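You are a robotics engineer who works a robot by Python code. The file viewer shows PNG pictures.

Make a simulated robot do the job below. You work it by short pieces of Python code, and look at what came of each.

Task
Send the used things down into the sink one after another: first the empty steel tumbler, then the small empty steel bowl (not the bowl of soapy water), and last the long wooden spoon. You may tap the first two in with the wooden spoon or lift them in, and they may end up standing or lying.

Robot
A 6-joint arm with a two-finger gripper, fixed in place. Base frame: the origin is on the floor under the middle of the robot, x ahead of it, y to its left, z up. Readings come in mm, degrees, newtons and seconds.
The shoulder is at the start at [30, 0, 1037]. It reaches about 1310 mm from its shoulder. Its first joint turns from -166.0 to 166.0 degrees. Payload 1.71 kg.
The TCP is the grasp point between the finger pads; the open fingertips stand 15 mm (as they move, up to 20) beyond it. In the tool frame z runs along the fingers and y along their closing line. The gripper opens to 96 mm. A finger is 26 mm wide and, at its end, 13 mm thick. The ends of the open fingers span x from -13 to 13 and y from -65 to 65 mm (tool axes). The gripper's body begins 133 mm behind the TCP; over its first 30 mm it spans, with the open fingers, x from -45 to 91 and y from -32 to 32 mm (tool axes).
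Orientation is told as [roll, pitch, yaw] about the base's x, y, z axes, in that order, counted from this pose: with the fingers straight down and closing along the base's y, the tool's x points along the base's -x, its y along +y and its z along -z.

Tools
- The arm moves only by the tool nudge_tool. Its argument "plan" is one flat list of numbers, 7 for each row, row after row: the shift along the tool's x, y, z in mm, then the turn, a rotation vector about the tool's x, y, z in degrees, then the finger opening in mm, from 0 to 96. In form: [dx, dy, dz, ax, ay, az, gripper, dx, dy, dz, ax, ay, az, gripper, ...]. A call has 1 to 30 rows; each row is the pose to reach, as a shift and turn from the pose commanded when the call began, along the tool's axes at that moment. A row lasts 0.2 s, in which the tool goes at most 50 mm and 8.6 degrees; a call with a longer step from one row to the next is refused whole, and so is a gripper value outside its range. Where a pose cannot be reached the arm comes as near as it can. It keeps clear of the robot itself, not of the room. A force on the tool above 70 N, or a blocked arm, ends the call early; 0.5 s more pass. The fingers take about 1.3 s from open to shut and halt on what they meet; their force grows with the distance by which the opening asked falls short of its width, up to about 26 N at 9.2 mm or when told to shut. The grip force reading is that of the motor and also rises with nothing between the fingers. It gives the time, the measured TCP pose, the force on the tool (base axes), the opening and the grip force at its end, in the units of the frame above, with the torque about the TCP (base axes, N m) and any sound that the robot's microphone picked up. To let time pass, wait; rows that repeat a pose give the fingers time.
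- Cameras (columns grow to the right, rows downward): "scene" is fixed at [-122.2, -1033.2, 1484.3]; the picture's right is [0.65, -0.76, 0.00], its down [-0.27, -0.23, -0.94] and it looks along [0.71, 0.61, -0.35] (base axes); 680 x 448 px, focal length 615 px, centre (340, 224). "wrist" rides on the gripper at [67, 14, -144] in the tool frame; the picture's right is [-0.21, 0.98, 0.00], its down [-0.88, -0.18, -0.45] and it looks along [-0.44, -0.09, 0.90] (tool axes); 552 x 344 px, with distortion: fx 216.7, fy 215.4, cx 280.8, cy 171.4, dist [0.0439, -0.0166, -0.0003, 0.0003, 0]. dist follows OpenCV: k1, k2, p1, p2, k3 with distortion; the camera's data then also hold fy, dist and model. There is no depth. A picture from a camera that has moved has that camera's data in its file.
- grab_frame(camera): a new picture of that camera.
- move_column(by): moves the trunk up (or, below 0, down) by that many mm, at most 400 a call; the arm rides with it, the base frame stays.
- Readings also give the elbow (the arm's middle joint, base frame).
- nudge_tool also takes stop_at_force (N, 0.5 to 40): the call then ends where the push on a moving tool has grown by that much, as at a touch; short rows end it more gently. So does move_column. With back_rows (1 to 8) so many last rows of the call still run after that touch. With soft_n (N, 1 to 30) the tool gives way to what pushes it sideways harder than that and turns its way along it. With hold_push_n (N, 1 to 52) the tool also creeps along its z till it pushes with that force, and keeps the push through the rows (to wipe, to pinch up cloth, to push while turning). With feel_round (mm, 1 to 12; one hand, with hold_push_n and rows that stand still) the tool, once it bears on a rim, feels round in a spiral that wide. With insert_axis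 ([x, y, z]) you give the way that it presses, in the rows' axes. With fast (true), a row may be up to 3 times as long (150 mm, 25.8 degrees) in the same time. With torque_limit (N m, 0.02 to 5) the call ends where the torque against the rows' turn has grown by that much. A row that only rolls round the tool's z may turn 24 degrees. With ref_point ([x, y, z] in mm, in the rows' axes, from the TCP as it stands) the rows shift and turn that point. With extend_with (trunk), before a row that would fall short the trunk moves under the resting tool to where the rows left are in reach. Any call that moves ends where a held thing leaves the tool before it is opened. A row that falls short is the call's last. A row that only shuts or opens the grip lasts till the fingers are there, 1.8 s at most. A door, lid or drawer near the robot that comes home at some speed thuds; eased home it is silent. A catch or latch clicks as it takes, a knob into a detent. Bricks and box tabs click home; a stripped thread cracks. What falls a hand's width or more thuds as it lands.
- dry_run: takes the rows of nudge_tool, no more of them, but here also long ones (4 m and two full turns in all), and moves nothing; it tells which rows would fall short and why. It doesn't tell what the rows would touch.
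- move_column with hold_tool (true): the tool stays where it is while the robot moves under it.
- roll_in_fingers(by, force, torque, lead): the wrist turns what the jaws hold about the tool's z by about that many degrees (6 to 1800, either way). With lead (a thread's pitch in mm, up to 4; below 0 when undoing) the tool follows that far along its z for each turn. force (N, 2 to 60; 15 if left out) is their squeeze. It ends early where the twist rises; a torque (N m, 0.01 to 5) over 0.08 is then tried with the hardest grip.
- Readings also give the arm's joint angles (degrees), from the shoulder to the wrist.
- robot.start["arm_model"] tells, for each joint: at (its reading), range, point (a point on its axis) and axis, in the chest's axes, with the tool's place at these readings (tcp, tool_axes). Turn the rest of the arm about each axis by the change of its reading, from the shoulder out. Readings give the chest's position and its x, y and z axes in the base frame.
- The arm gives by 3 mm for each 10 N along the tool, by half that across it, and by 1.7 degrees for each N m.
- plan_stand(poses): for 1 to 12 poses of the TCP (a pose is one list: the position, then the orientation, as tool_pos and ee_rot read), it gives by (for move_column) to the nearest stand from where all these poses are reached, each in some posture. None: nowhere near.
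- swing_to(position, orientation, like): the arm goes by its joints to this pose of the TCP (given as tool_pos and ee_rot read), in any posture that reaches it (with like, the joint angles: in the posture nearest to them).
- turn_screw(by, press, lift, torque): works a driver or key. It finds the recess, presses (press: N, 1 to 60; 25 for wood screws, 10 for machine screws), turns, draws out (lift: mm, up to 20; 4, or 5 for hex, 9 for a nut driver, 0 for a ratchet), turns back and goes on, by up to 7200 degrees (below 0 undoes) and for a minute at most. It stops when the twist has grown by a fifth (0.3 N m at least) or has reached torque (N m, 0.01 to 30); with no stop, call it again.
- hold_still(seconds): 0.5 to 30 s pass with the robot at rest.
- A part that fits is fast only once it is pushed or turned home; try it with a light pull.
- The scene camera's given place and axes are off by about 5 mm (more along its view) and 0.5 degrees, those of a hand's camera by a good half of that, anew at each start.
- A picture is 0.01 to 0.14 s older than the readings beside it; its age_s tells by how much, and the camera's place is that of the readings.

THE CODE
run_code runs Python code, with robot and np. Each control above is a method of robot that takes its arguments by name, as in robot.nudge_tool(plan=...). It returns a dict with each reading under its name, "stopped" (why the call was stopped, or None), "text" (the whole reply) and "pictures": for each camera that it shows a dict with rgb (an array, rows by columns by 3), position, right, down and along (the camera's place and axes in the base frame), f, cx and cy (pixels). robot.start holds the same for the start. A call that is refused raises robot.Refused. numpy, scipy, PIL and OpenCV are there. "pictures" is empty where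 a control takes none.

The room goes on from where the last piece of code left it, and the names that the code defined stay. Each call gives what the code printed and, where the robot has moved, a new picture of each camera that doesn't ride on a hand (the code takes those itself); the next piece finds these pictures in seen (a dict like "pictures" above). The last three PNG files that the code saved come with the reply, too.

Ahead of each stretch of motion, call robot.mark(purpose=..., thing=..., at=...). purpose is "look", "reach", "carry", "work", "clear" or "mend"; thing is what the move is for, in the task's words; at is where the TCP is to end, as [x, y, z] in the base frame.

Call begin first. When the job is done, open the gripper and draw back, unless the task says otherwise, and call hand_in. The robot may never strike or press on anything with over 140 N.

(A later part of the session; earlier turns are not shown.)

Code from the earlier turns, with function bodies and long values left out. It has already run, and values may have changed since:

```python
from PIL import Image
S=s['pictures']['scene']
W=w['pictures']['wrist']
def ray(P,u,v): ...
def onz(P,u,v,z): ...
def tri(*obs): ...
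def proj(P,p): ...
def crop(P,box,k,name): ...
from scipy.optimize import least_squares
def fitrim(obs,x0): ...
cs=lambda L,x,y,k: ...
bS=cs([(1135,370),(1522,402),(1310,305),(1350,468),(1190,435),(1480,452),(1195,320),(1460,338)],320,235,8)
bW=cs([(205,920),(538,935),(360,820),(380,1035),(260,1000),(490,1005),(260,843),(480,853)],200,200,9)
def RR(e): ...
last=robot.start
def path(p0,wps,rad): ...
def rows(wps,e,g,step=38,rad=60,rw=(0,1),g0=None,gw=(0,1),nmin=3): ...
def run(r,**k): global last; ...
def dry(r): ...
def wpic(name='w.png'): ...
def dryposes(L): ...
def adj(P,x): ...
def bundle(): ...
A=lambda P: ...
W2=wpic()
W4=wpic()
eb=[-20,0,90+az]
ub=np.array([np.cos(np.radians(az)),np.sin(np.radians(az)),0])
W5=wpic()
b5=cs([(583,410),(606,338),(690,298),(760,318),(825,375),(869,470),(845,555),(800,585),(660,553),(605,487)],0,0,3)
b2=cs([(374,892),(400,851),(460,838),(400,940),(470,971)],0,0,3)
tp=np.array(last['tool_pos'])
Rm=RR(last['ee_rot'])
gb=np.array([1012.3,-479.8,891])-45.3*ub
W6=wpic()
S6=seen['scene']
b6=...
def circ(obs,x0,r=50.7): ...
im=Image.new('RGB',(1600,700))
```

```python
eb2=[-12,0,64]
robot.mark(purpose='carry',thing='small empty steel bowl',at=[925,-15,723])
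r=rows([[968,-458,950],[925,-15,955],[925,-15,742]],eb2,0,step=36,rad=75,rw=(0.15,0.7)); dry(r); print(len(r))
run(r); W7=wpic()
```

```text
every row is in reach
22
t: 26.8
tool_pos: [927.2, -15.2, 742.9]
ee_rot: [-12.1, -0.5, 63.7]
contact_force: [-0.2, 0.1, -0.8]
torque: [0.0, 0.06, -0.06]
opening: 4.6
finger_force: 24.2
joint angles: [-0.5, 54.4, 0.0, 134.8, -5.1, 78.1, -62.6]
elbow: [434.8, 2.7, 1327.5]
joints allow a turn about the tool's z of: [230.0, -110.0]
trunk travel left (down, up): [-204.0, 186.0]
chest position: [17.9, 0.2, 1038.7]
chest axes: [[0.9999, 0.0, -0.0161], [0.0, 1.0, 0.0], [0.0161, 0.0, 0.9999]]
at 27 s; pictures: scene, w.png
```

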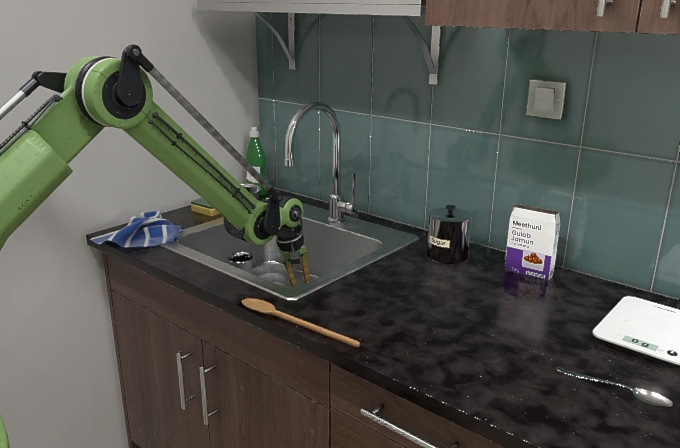

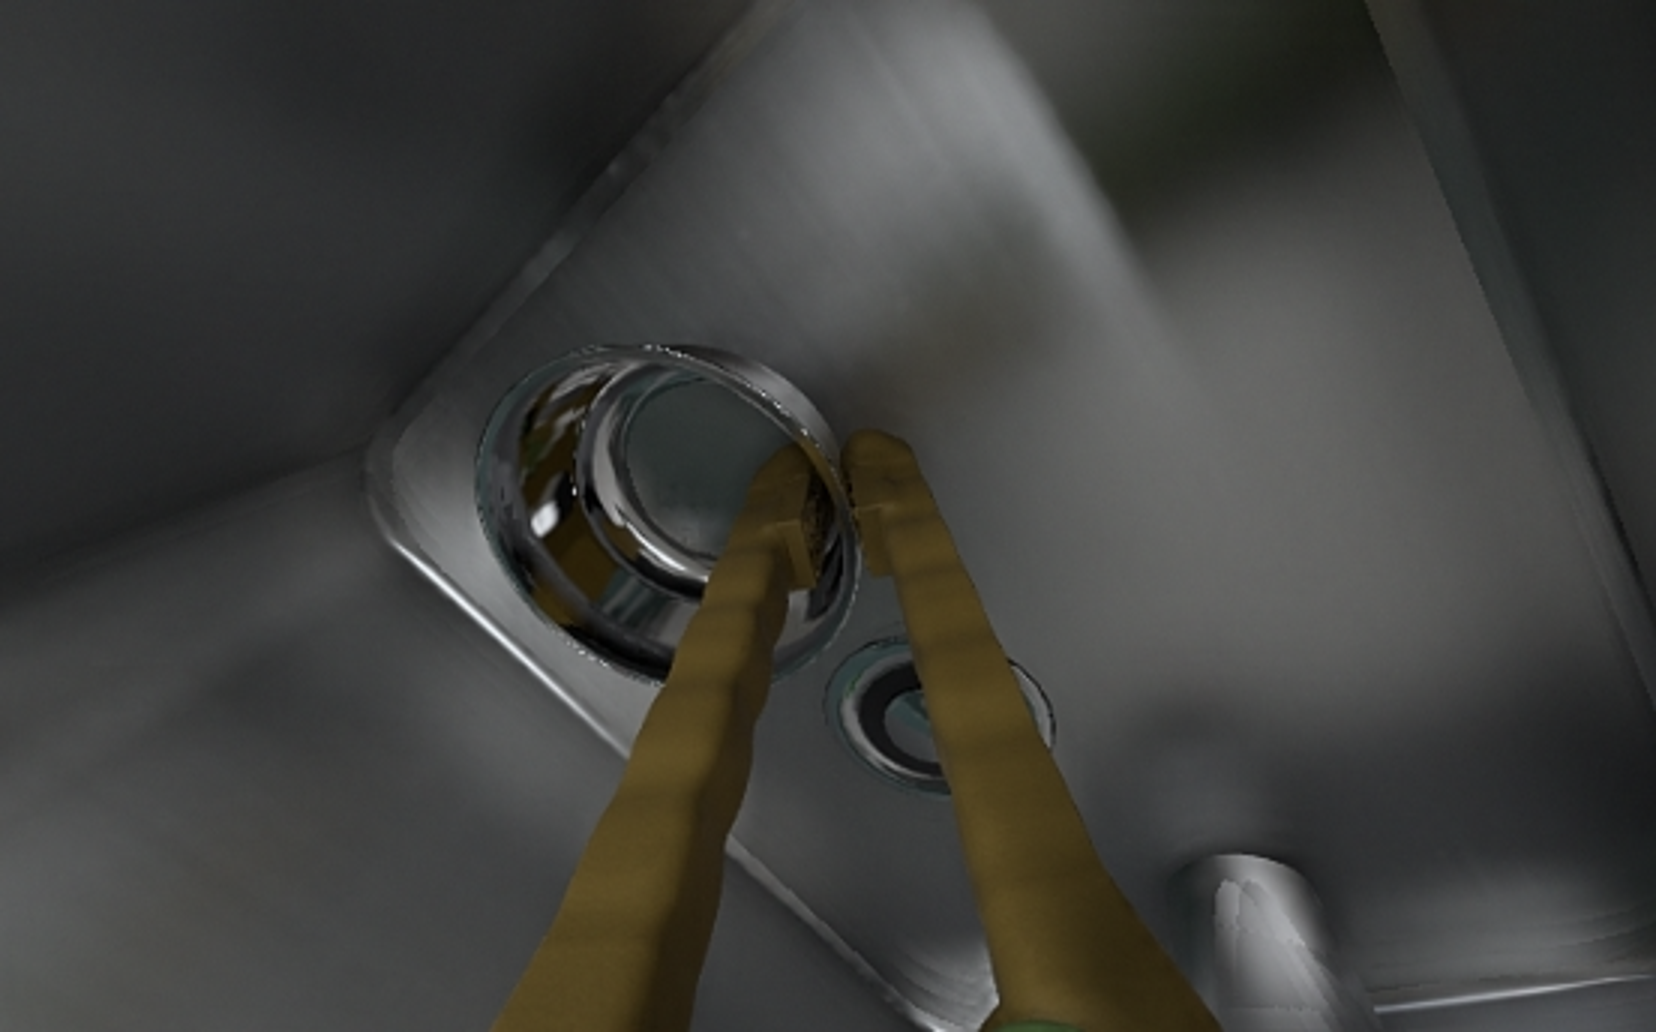

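```python
def down(L,g):
    Ra=RR(last['ee_rot']); return [list(np.array([0,0,-z])@Ra)+[0,0,0,g] for z in L]
run(down((5,10,14,17,20,23,26,29,32),0),stop_at_force=2.5); W8=wpic()
for a in [(1365,0),(1500,330),(1650,690)]: print('front floor edge',onz(W7,a[0]/3,a[1]/3,691))
for a in [(790,10),(600,230)]: print('right floor edge',onz(W7,a[0]/3,a[1]/3,691))
for a in [(1040,50),(1060,300)]: print('left floor edge',onz(W4,a[0]/3,a[1]/3,691))
for a in [(1078,1034),(950,986),(828,938),(724,905),(770,897),(775,935)]: print('spoon',onz(A(S),a[0]/3,a[1]/3,868))
for a in [(712,572),(850,538),(997,503),(1120,470)]: print('spoon w',onz(A(W),a[0]/3,a[1]/3,868))
for a in [(1440,105),(1650,58)]: print('front top edge',onz(A(W2),a[0]/3,a[1]/3,862))
```

```text
t: 28.7
tool_pos: [927.9, -14.0, 721.9]
ee_rot: [-12.1, -0.5, 63.7]
contact_force: [0.4, 0.4, -0.1]
torque: [-0.02, 0.04, 0.01]
opening: 4.4
finger_force: 23.7
joint angles: [-0.5, 56.2, 0.0, 136.2, -5.1, 78.1, -62.5]
elbow: [442.7, 3.8, 1313.4]
joints allow a turn about the tool's z of: [230.0, -110.0]
trunk travel left (down, up): [-204.0, 186.0]
chest position: [17.7, 0.3, 1038.7]
chest axes: [[0.9999, 0.0, -0.0159], [0.0, 1.0, 0.0], [0.0159, 0.0, 0.9999]]
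stopped in row 7: the force on the tool changed by as much as was asked; the commanded pose now lies on the row's line, as far along as the tool got
front floor edge [786.41 -31.28 691.  ]
front floor edge [786.65  51.84 691.  ]
front floor edge [786.76 181.53 691.  ]
right floor edge [ 880.7  -109.61  691.  ]
right floor edge [ 958.3  -108.19  691.  ]
left floor edge [836.12 309.29 691.  ]
left floor edge [907.07 311.28 691.  ]
spoon [ 675.86 -399.85  868.  ]
spoon [ 667.94 -297.8   868.  ]
spoon [ 661.9  -188.54  868.  ]
spoon [648.02 -95.67 868.  ]
spoon [ 677.92 -111.66  868.  ]
spoon [ 641.06 -157.18  868.  ]
spoon w [ 675.7  -397.48  868.  ]
spoon w [ 668.45 -291.38  868.  ]
spoon w [ 662.02 -184.56  868.  ]
spoon w [ 654.1  -100.36  868.  ]
front top edge [766.37 -84.68 862.  ]
front top edge [766.1  -27.26 862.  ]
at 29 s; pictures: scene, w.png
```

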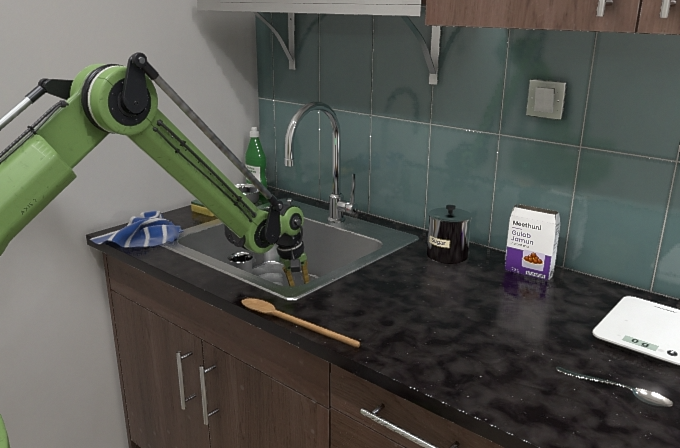

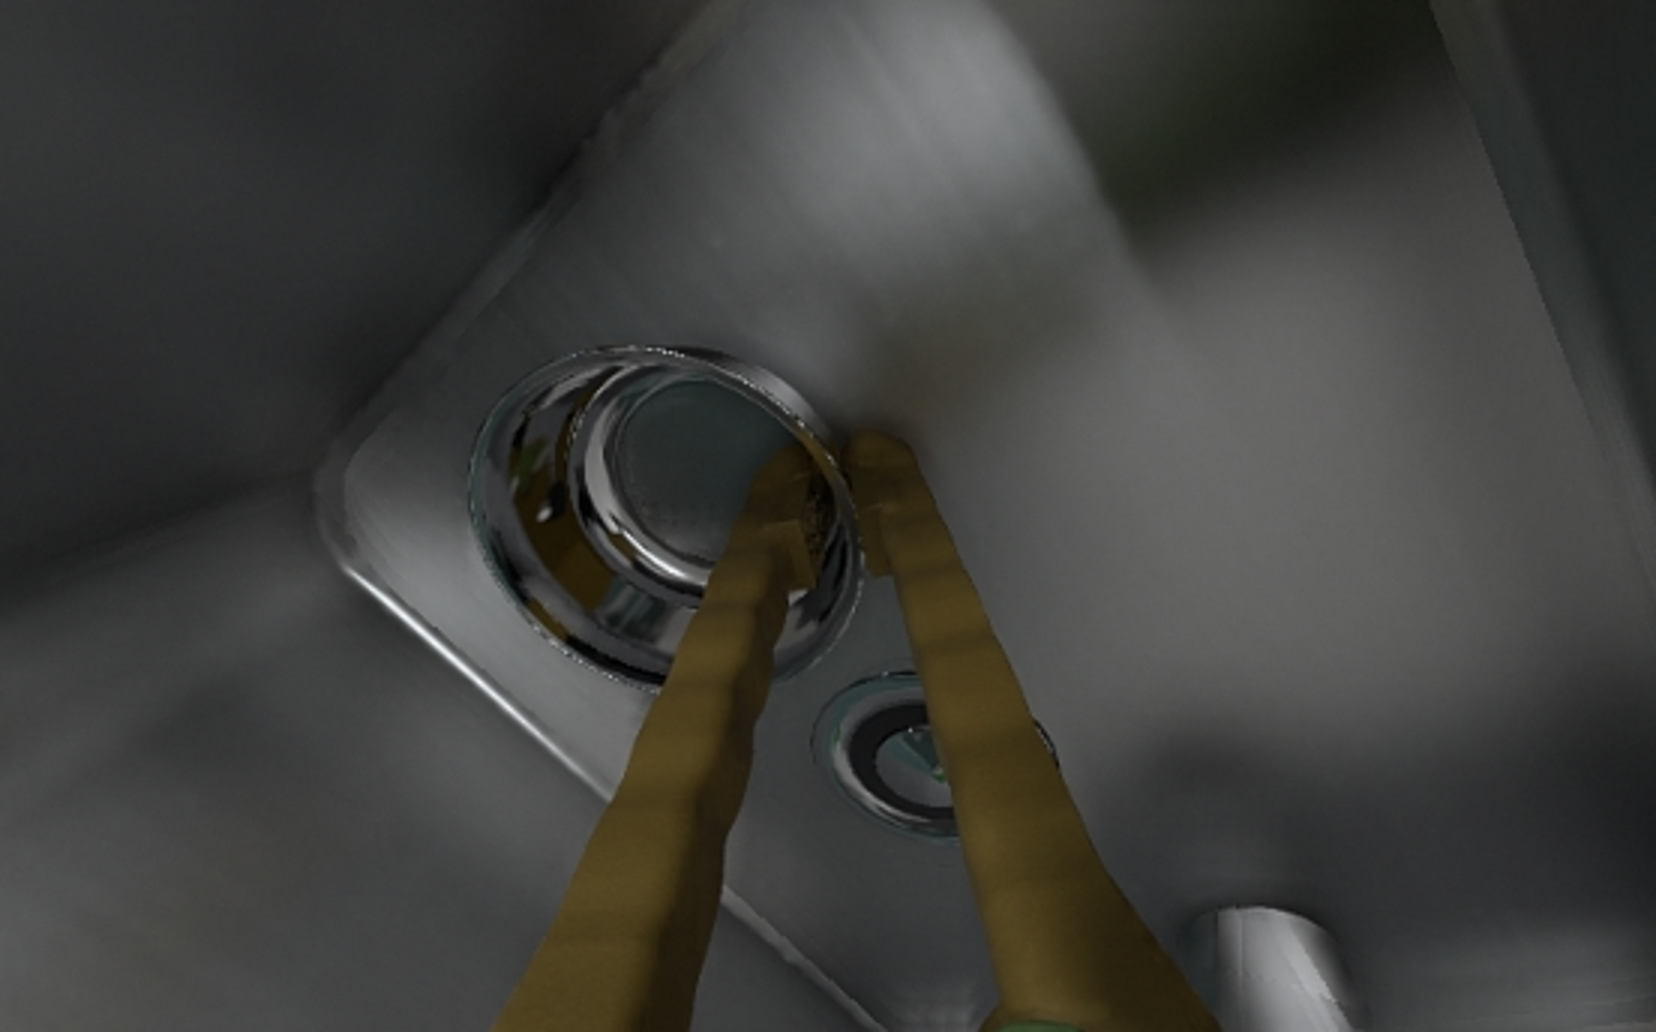

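```python
robot.mark(purpose='clear',thing='small empty steel bowl',at=[928,-14,722])
run([[0,0,0,0,0,0,28]])
es=[0,0,93.7]
r=rows([[922,-12,790],[880,-50,935],[664.7,-230,930]],es,36,step=36,rad=80,rw=(0.18,0.9),g0=28,gw=(0.3,0.4)); dry(r); print(len(r))
robot.mark(purpose='reach',thing='long wooden spoon',at=[664.7,-230,881])
run(r); W9=wpic()
```

```text
t: 29.5
tool_pos: [927.8, -13.9, 722.2]
ee_rot: [-12.1, -0.5, 63.7]
contact_force: [-0.2, -0.2, -0.1]
mean force: [-0.21, -0.03, -0.25]
torque: [0.02, 0.02, 0.0]
opening: 27.9
finger_force: 0.0
joint angles: [-0.5, 56.1, 0.0, 136.2, -5.1, 78.1, -62.5]
elbow: [445.3, 5.4, 1315.1]
joints allow a turn about the tool's z of: [230.0, -110.0]
trunk travel left (down, up): [-204.0, 186.0]
chest position: [17.7, 0.3, 1038.7]
chest axes: [[0.9999, 0.0, -0.0159], [0.0, 1.0, 0.0], [0.0159, 0.0, 0.9999]]
every row is in reach
17
t: 33.4
tool_pos: [665.1, -228.6, 931.9]
ee_rot: [0.0, 0.2, 93.8]
contact_force: [1.0, 0.1, 0.5]
torque: [-0.02, -0.01, -0.03]
opening: 36.2
finger_force: 0.2
joint angles: [20.3, 24.4, 0.0, 130.4, 0.1, 89.1, -114.1]
elbow: [224.0, -70.4, 1488.4]
joints allow a turn about the tool's z of: [280.0, -50.0]
trunk travel left (down, up): [-204.0, 186.0]
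chest position: [17.5, 0.3, 1038.7]
chest axes: [[0.9999, 0.0, -0.0157], [0.0, 1.0, 0.0], [0.0157, 0.0, 0.9999]]
at 33 s; pictures: scene, w.png
```

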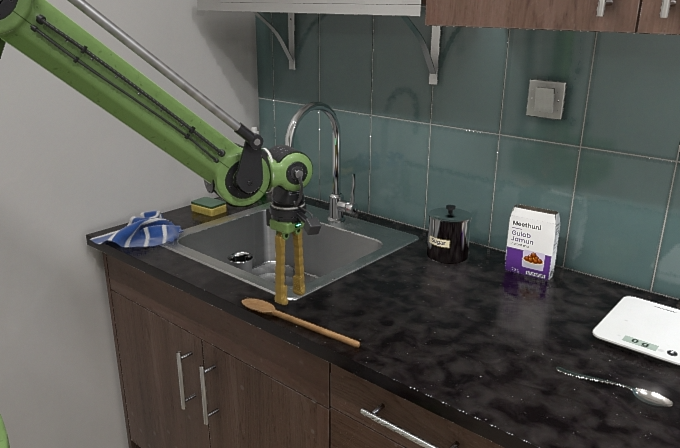

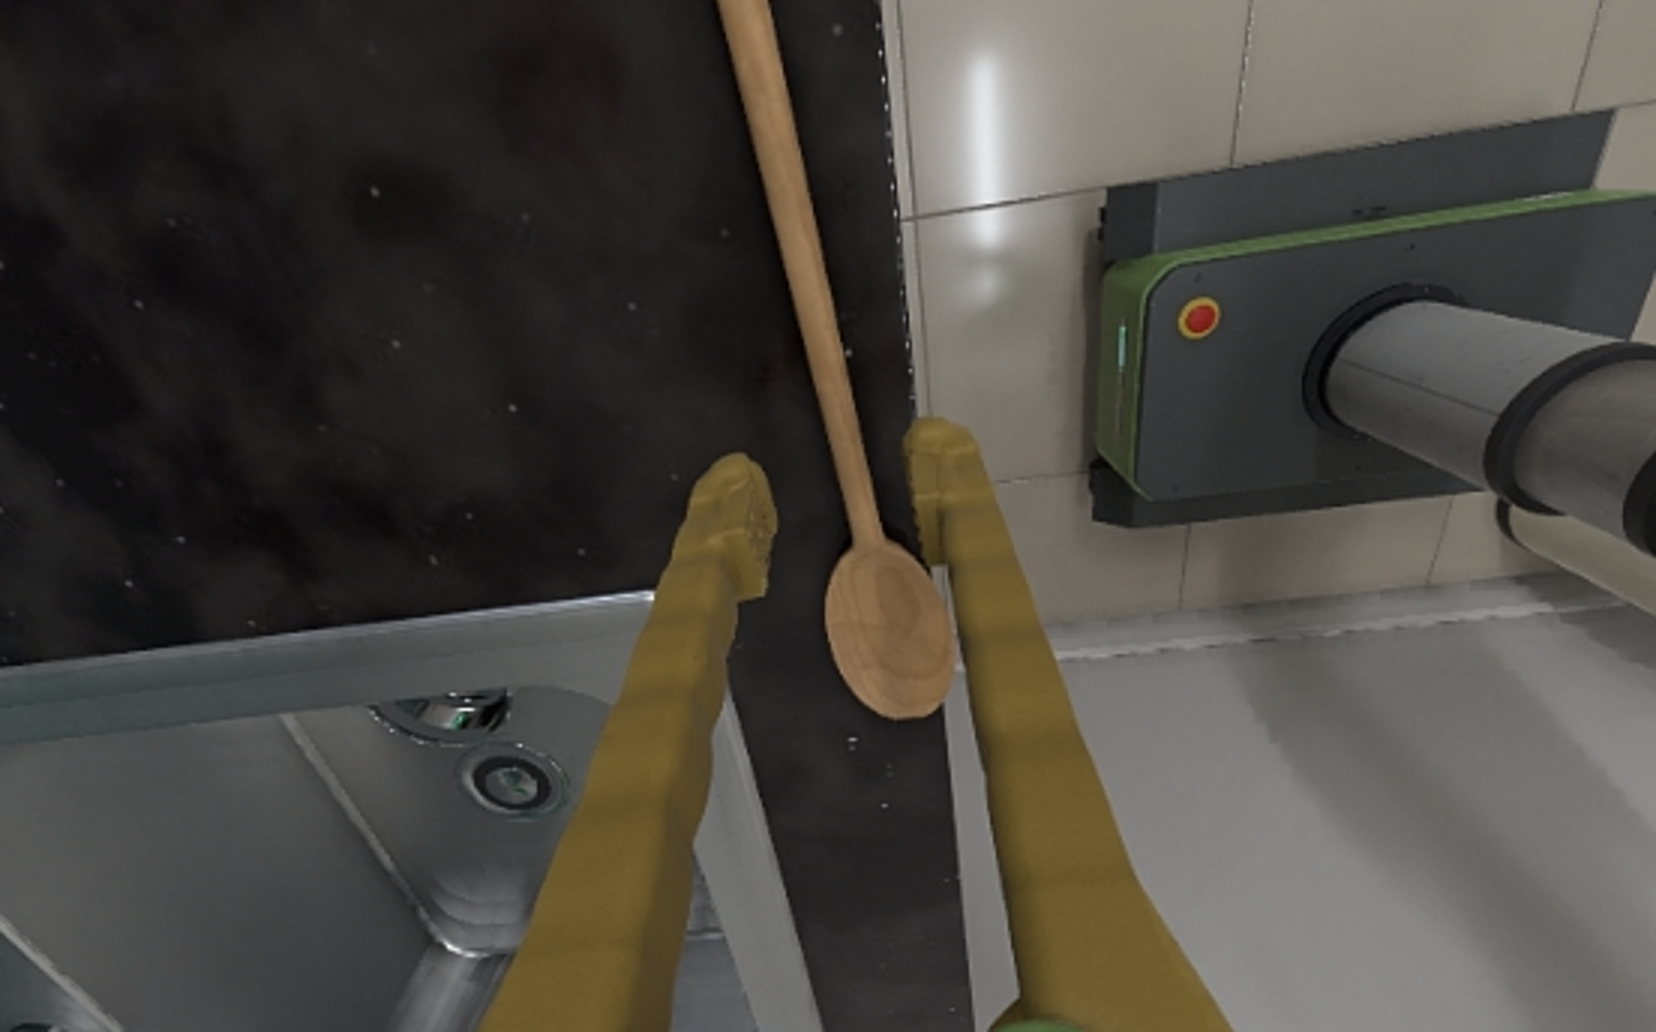

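```python
for P in (W9,A(W9)):
    for a,b in [((717,0),(769,0)),((769,200),(813,200)),((819,400),(855,400)),((851,535),(884,530)),((825,615),(955,640)),((900,719),(900,719))]:
        p,q=onz(P,a[0]/3,a[1]/3,868),onz(P,b[0]/3,b[1]/3,868);print((p+q)/2,np.linalg.norm(p-q).round(1))
print('neck',tri((A(W9),868/3,540/3),(A(W),997/3,503/3),(A(S),828/3,938/3)))
# specks on the counter
sp9=[(374,191),(139,304),(395,344),(513,408),(632,306),(724,233),(349,560),(128,583),(469,516),(581,552)]
sp2=[(771,108),(888,262),(1064,204),(969,66),(706,349),(464,264),(247,403),(411,104),(1008,330),(338,510)]
for a in sp9:
    p=onz(W9,a[0]/3,a[1]/3,860)
    for b in sp2:
        if np.linalg.norm(p-onz(W2,b[0]/3,b[1]/3,860))<7: print(a,b,tri((W9,a[0]/3,a[1]/3),(W2,b[0]/3,b[1]/3)),tri((A(W9),a[0]/3,a[1]/3),(A(W2),b[0]/3,b[1]/3))[0])
print(tri((W9,852/3,741/3),(W,330+310/6,130+211/6)),tri((W9,885/3,805/3),(W,330+440/6,130+163/6)))
```

```text
[ 674.11 -342.8   868.  ] 13.1
[ 670.19 -296.91  868.  ] 12.5
[ 665.76 -237.1   868.  ] 11.8
[ 662.07 -186.72  868.  ] 12.1
[ 658.46 -143.67  868.  ] 52.3
[659.78 -96.4  868.  ] 0.0
[ 674.72 -342.45  868.  ] 13.0
[ 670.75 -296.77  868.  ] 12.5
[ 666.25 -237.18  868.  ] 11.7
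[ 662.49 -186.94  868.  ] 12.0
[ 658.82 -143.99  868.  ] 52.2
[660.07 -96.79 868.  ] 0.0
neck (array([ 663.4, -184.4,  866.4]), [np.float64(1.5), np.float64(0.5), np.float64(1.8)])
(374, 191) (706, 349) (array([ 788.6, -315.5,  863.6]), [np.float64(0.4), np.float64(0.4)]) [ 788.4 -315.3  864.2]
(513, 408) (888, 262) (array([ 773.8, -248.6,  863. ]), [np.float64(0.6), np.float64(0.6)]) [ 773.7 -248.9  863.7]
(632, 306) (771, 108) (array([ 725. , -275.1,  863.8]), [np.float64(0.5), np.float64(0.5)]) [ 725.2 -275.3  864.5]
(469, 516) (1008, 330) (array([ 803.8, -212.2,  863.4]), [np.float64(0.7), np.float64(0.7)]) [ 803.5 -212.7  863.9]
(581, 552) (1064, 204) (array([ 768.9, -192. ,  863.7]), [np.float64(0.5), np.float64(0.5)]) [ 768.7 -192.7  864.4]
(array([681.9, -80.5, 861. ]), [np.float64(0.6), np.float64(0.6)]) (array([672.4, -36.9, 860. ]), [np.float64(0.2), np.float64(0.2)])
at 33 s; pictures: none, as the robot has not moved
```

```python
robot.mark(purpose='reach',thing='long wooden spoon',at=[665.2,-227,882])
run(rows([[665.2,-227,894]],[0,0,94.3],30,step=14))
run(down((4,7,9,11,13,15,17),30),stop_at_force=2.5)
run([[0,0,-0.7,0,0,0,22],[0,0,-0.7,0,0,0,0]])
W10=wpic()
```

```text
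t: 35.1
tool_pos: [665.3, -227.8, 894.3]
ee_rot: [0.0, 0.2, 94.3]
contact_force: [0.7, -0.4, -1.2]
torque: [0.02, 0.04, 0.02]
opening: 30.1
finger_force: 0.1
joint angles: [20.2, 27.5, 0.0, 134.7, 0.1, 89.2, -114.4]
elbow: [247.7, -82.7, 1477.8]
joints allow a turn about the tool's z of: [280.0, -50.0]
trunk travel left (down, up): [-204.0, 186.0]
chest position: [17.5, 0.3, 1038.7]
chest axes: [[0.9999, 0.0, -0.0157], [0.0, 1.0, 0.0], [0.0157, 0.0, 0.9999]]
t: 37.1
tool_pos: [664.6, -228.1, 879.3]
ee_rot: [0.0, 0.2, 94.2]
contact_force: [-0.2, -0.3, 1.1]
torque: [-0.02, -0.02, -0.02]
opening: 30.1
finger_force: 0.4
joint angles: [20.2, 28.6, 0.0, 136.3, 0.1, 89.1, -114.4]
elbow: [256.0, -84.7, 1477.4]
joints allow a turn about the tool's z of: [280.0, -50.0]
trunk travel left (down, up): [-205.0, 185.0]
chest position: [17.5, 0.2, 1038.7]
chest axes: [[0.9999, 0.0, -0.0157], [0.0, 1.0, 0.0], [0.0157, 0.0, 0.9999]]
stopped in row 7: the force on the tool changed by as much as was asked; the commanded pose now lies on the row's line, as far along as the tool got
t: 38.3
tool_pos: [665.2, -226.3, 879.5]
ee_rot: [0.1, 0.2, 94.2]
contact_force: [0.6, -0.1, 0.7]
torque: [-0.01, 0.0, -0.02]
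opening: 11.2
finger_force: 26.1
joint angles: [20.1, 28.7, 0.0, 136.2, 0.1, 89.2, -114.4]
elbow: [256.7, -85.6, 1474.1]
joints allow a turn about the tool's z of: [280.0, -50.0]
trunk travel left (down, up): [-205.0, 185.0]
chest position: [17.5, 0.3, 1038.7]
chest axes: [[0.9999, 0.0, -0.0157], [0.0, 1.0, 0.0], [0.0157, 0.0, 0.9999]]
at 38 s; pictures: scene, w.png
```

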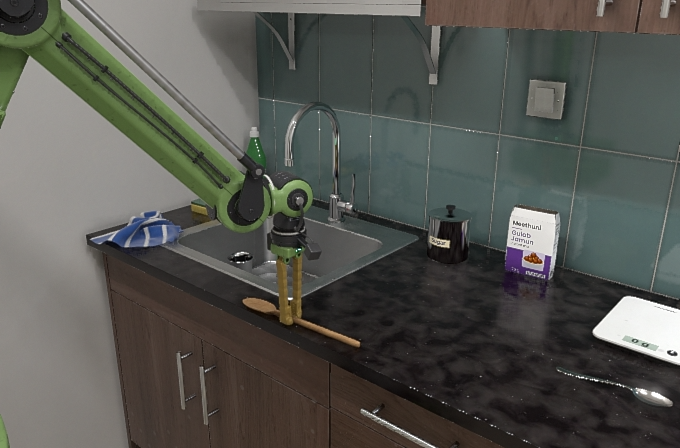

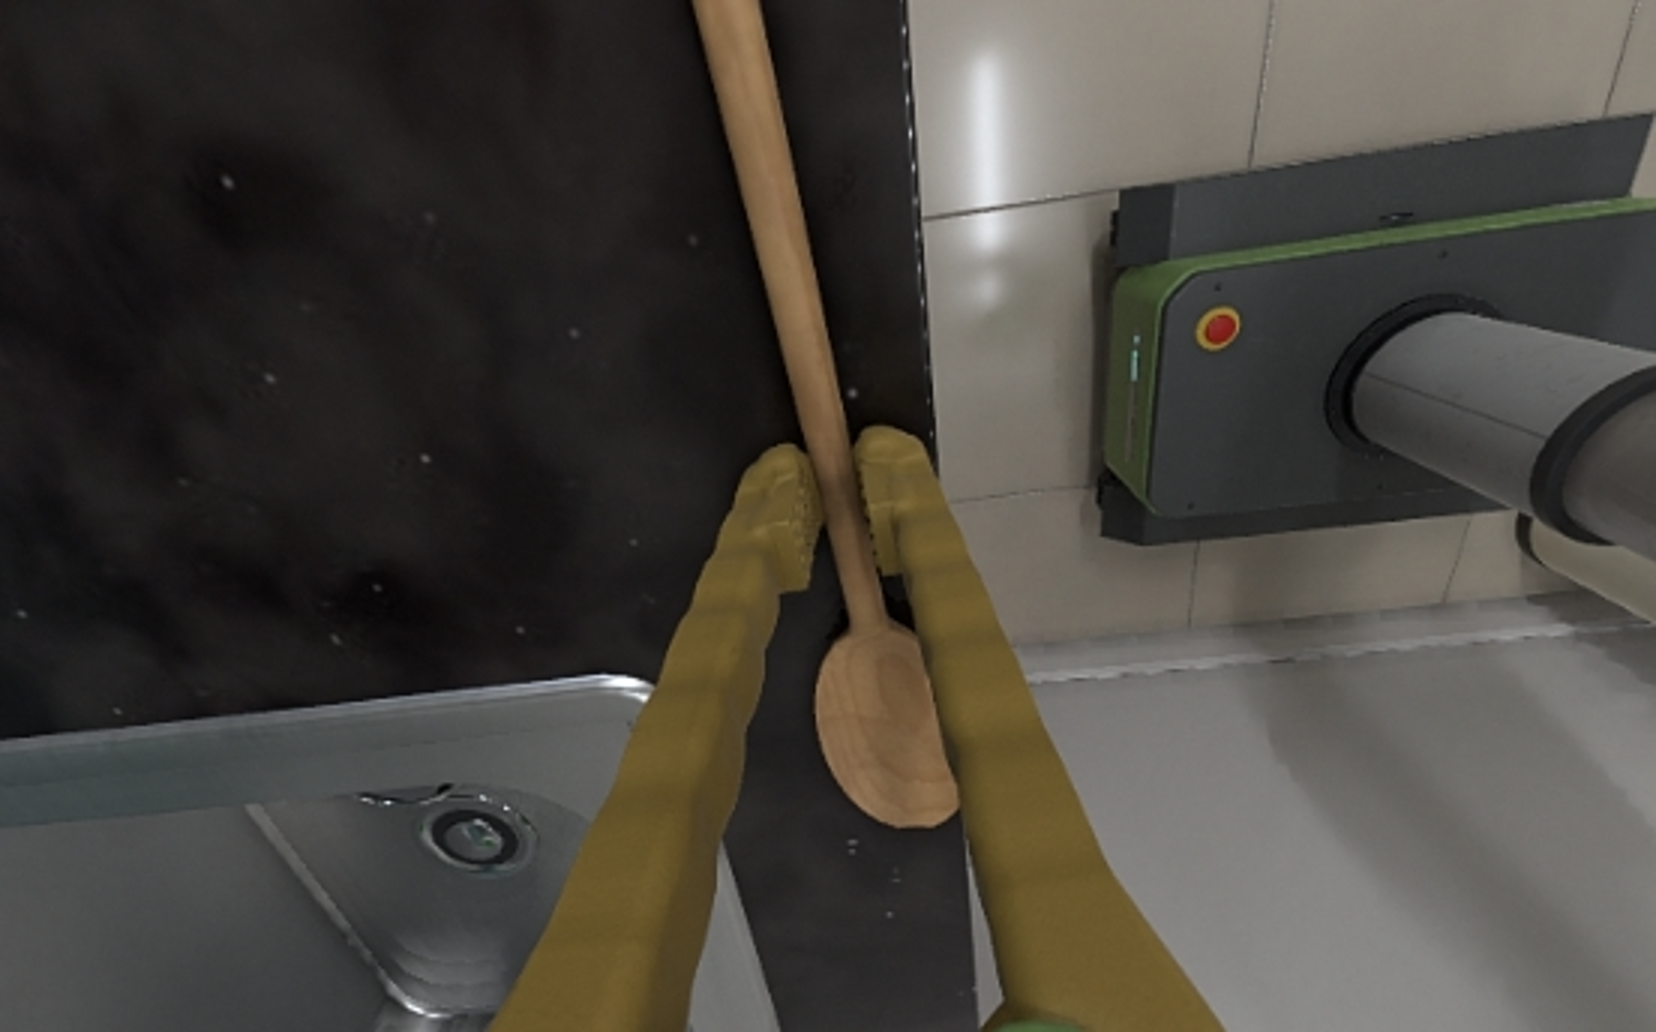

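```python
robot.mark(purpose='carry',thing='long wooden spoon',at=[841,112,710])
r=rows([[666,-225,942],[841,112,950],[841,112,728]],[0,0,94.2],0,step=34,rad=65); dry(r); print(len(r))
run(r); W11=wpic()
```

```text
every row is in reach
22
t: 43.0
tool_pos: [838.1, 110.2, 729.4]
ee_rot: [-0.2, -0.1, 94.2]
contact_force: [-0.1, -0.2, -0.8]
torque: [-0.04, 0.01, 0.05]
opening: 11.2
finger_force: 26.0
joint angles: [-7.9, 52.6, 0.0, 138.7, 0.0, 88.9, -86.3]
elbow: [423.8, 54.7, 1340.6]
joints allow a turn about the tool's z of: [250.0, -80.0]
trunk travel left (down, up): [-205.0, 185.0]
chest position: [17.8, 0.3, 1038.7]
chest axes: [[0.9999, 0.0, -0.016], [0.0, 1.0, -0.0001], [0.016, 0.0001, 0.9999]]
at 43 s; pictures: scene, w.png
```

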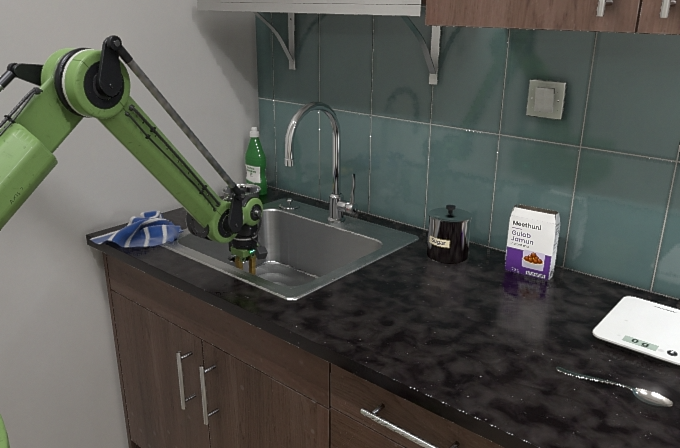

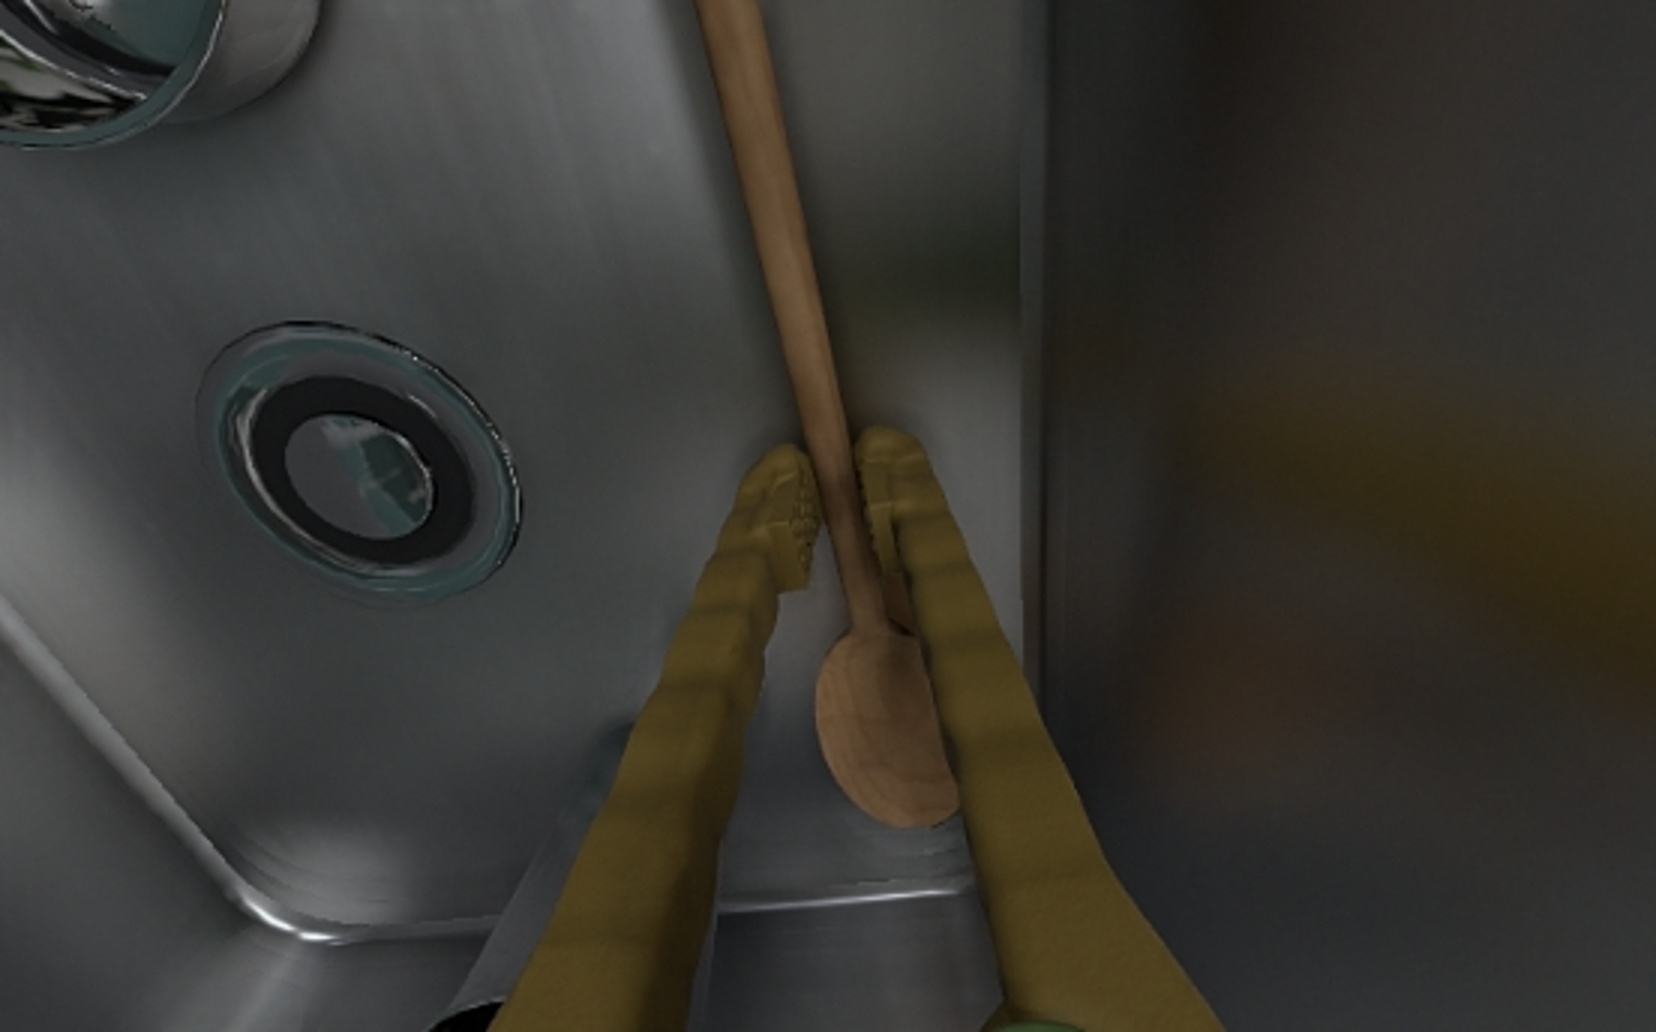

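```python
run(down((5,10,13,16,18,20,22,24,26,28),0),stop_at_force=2.5)
if last['stopped'] and last['tool_pos'][2]<715:
    robot.mark(purpose='clear',thing='long wooden spoon',at=[815,105,1000])
    run([[0,0,0,0,0,0,32]])
    p=np.array(last['tool_pos'])
    run(rows([[p[0],p[1],860],[815,105,1000]],None,80,step=36,g0=32,gw=(0.4,1)))
W12=wpic()
```

```text
t: 45.1
tool_pos: [841.3, 111.6, 710.7]
ee_rot: [-0.2, -0.1, 94.2]
contact_force: [0.6, -0.5, 0.8]
torque: [-0.01, 0.02, 0.02]
opening: 11.2
finger_force: 26.1
joint angles: [-7.9, 54.4, 0.0, 140.0, 0.0, 88.9, -86.3]
elbow: [429.2, 56.3, 1330.6]
joints allow a turn about the tool's z of: [250.0, -80.0]
trunk travel left (down, up): [-205.0, 185.0]
chest position: [17.6, 0.3, 1038.7]
chest axes: [[0.9999, 0.0, -0.0158], [0.0, 1.0, 0.0], [0.0158, 0.0, 0.9999]]
stopped in row 8: the force on the tool changed by as much as was asked; the commanded pose now lies on the row's line, as far along as the tool got
t: 46.4
tool_pos: [841.2, 111.8, 710.7]
ee_rot: [-0.1, -0.1, 94.2]
contact_force: [1.1, -1.9, 2.9]
mean force: [0.38, -0.09, 0.98]
torque: [-0.05, 0.05, 0.01]
opening: 31.6
finger_force: 0.3
joint angles: [-7.9, 54.4, 0.0, 140.0, -0.1, 89.0, -86.3]
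elbow: [429.2, 56.3, 1330.6]
joints allow a turn about the tool's z of: [250.0, -80.0]
trunk travel left (down, up): [-205.0, 185.0]
chest position: [17.4, 0.2, 1038.8]
chest axes: [[0.9999, 0.0, -0.0156], [0.0, 1.0, 0.0001], [0.0156, -0.0001, 0.9999]]
t: 49.3
tool_pos: [815.7, 105.3, 998.3]
ee_rot: [0.1, -0.3, 94.3]
contact_force: [-0.7, 0.5, -0.2]
torque: [-0.01, 0.04, -0.01]
opening: 78.4
finger_force: 0.0
joint angles: [-7.7, 31.2, 0.0, 115.9, 0.1, 89.2, -86.6]
elbow: [285.6, 33.8, 1465.8]
joints allow a turn about the tool's z of: [250.0, -80.0]
trunk travel left (down, up): [-205.0, 185.0]
chest position: [17.7, 0.3, 1038.7]
chest axes: [[0.9999, 0.0, -0.0159], [0.0, 1.0, 0.0], [0.0159, 0.0, 0.9999]]
at 49 s; pictures: scene, w.png
```

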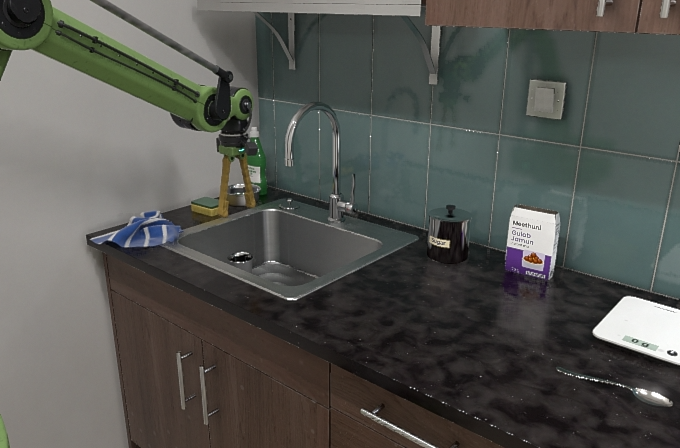

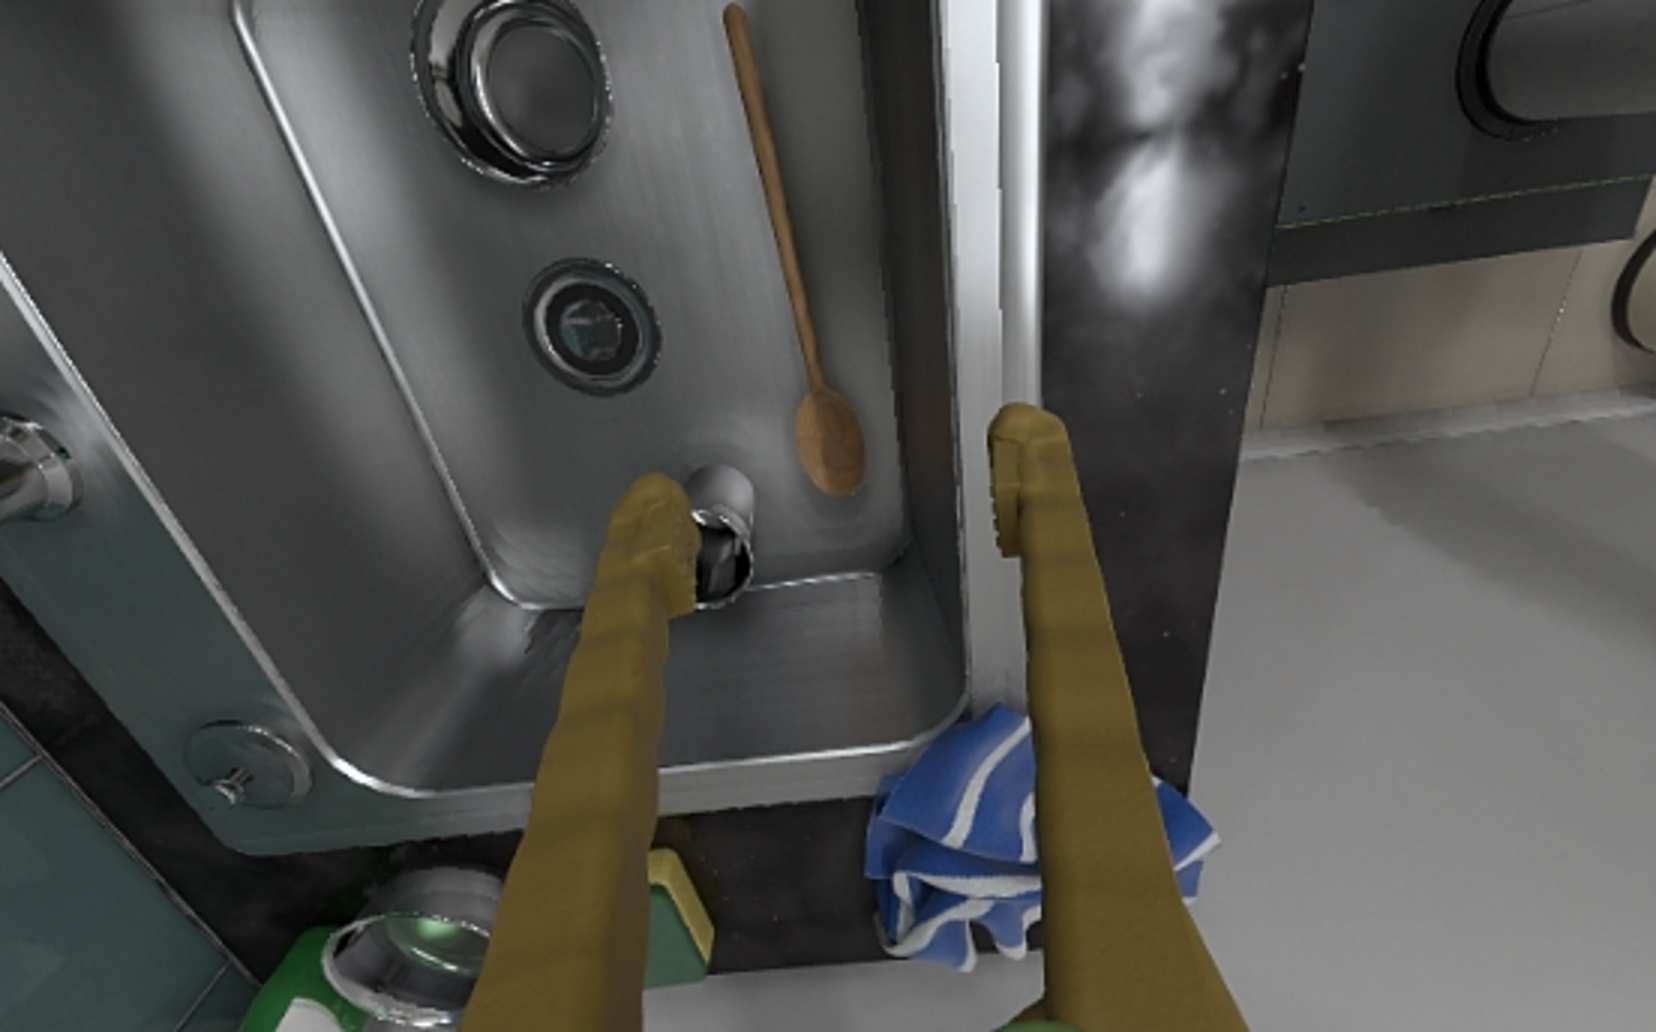

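Request:
hand_in()

```text
Handed in.
```

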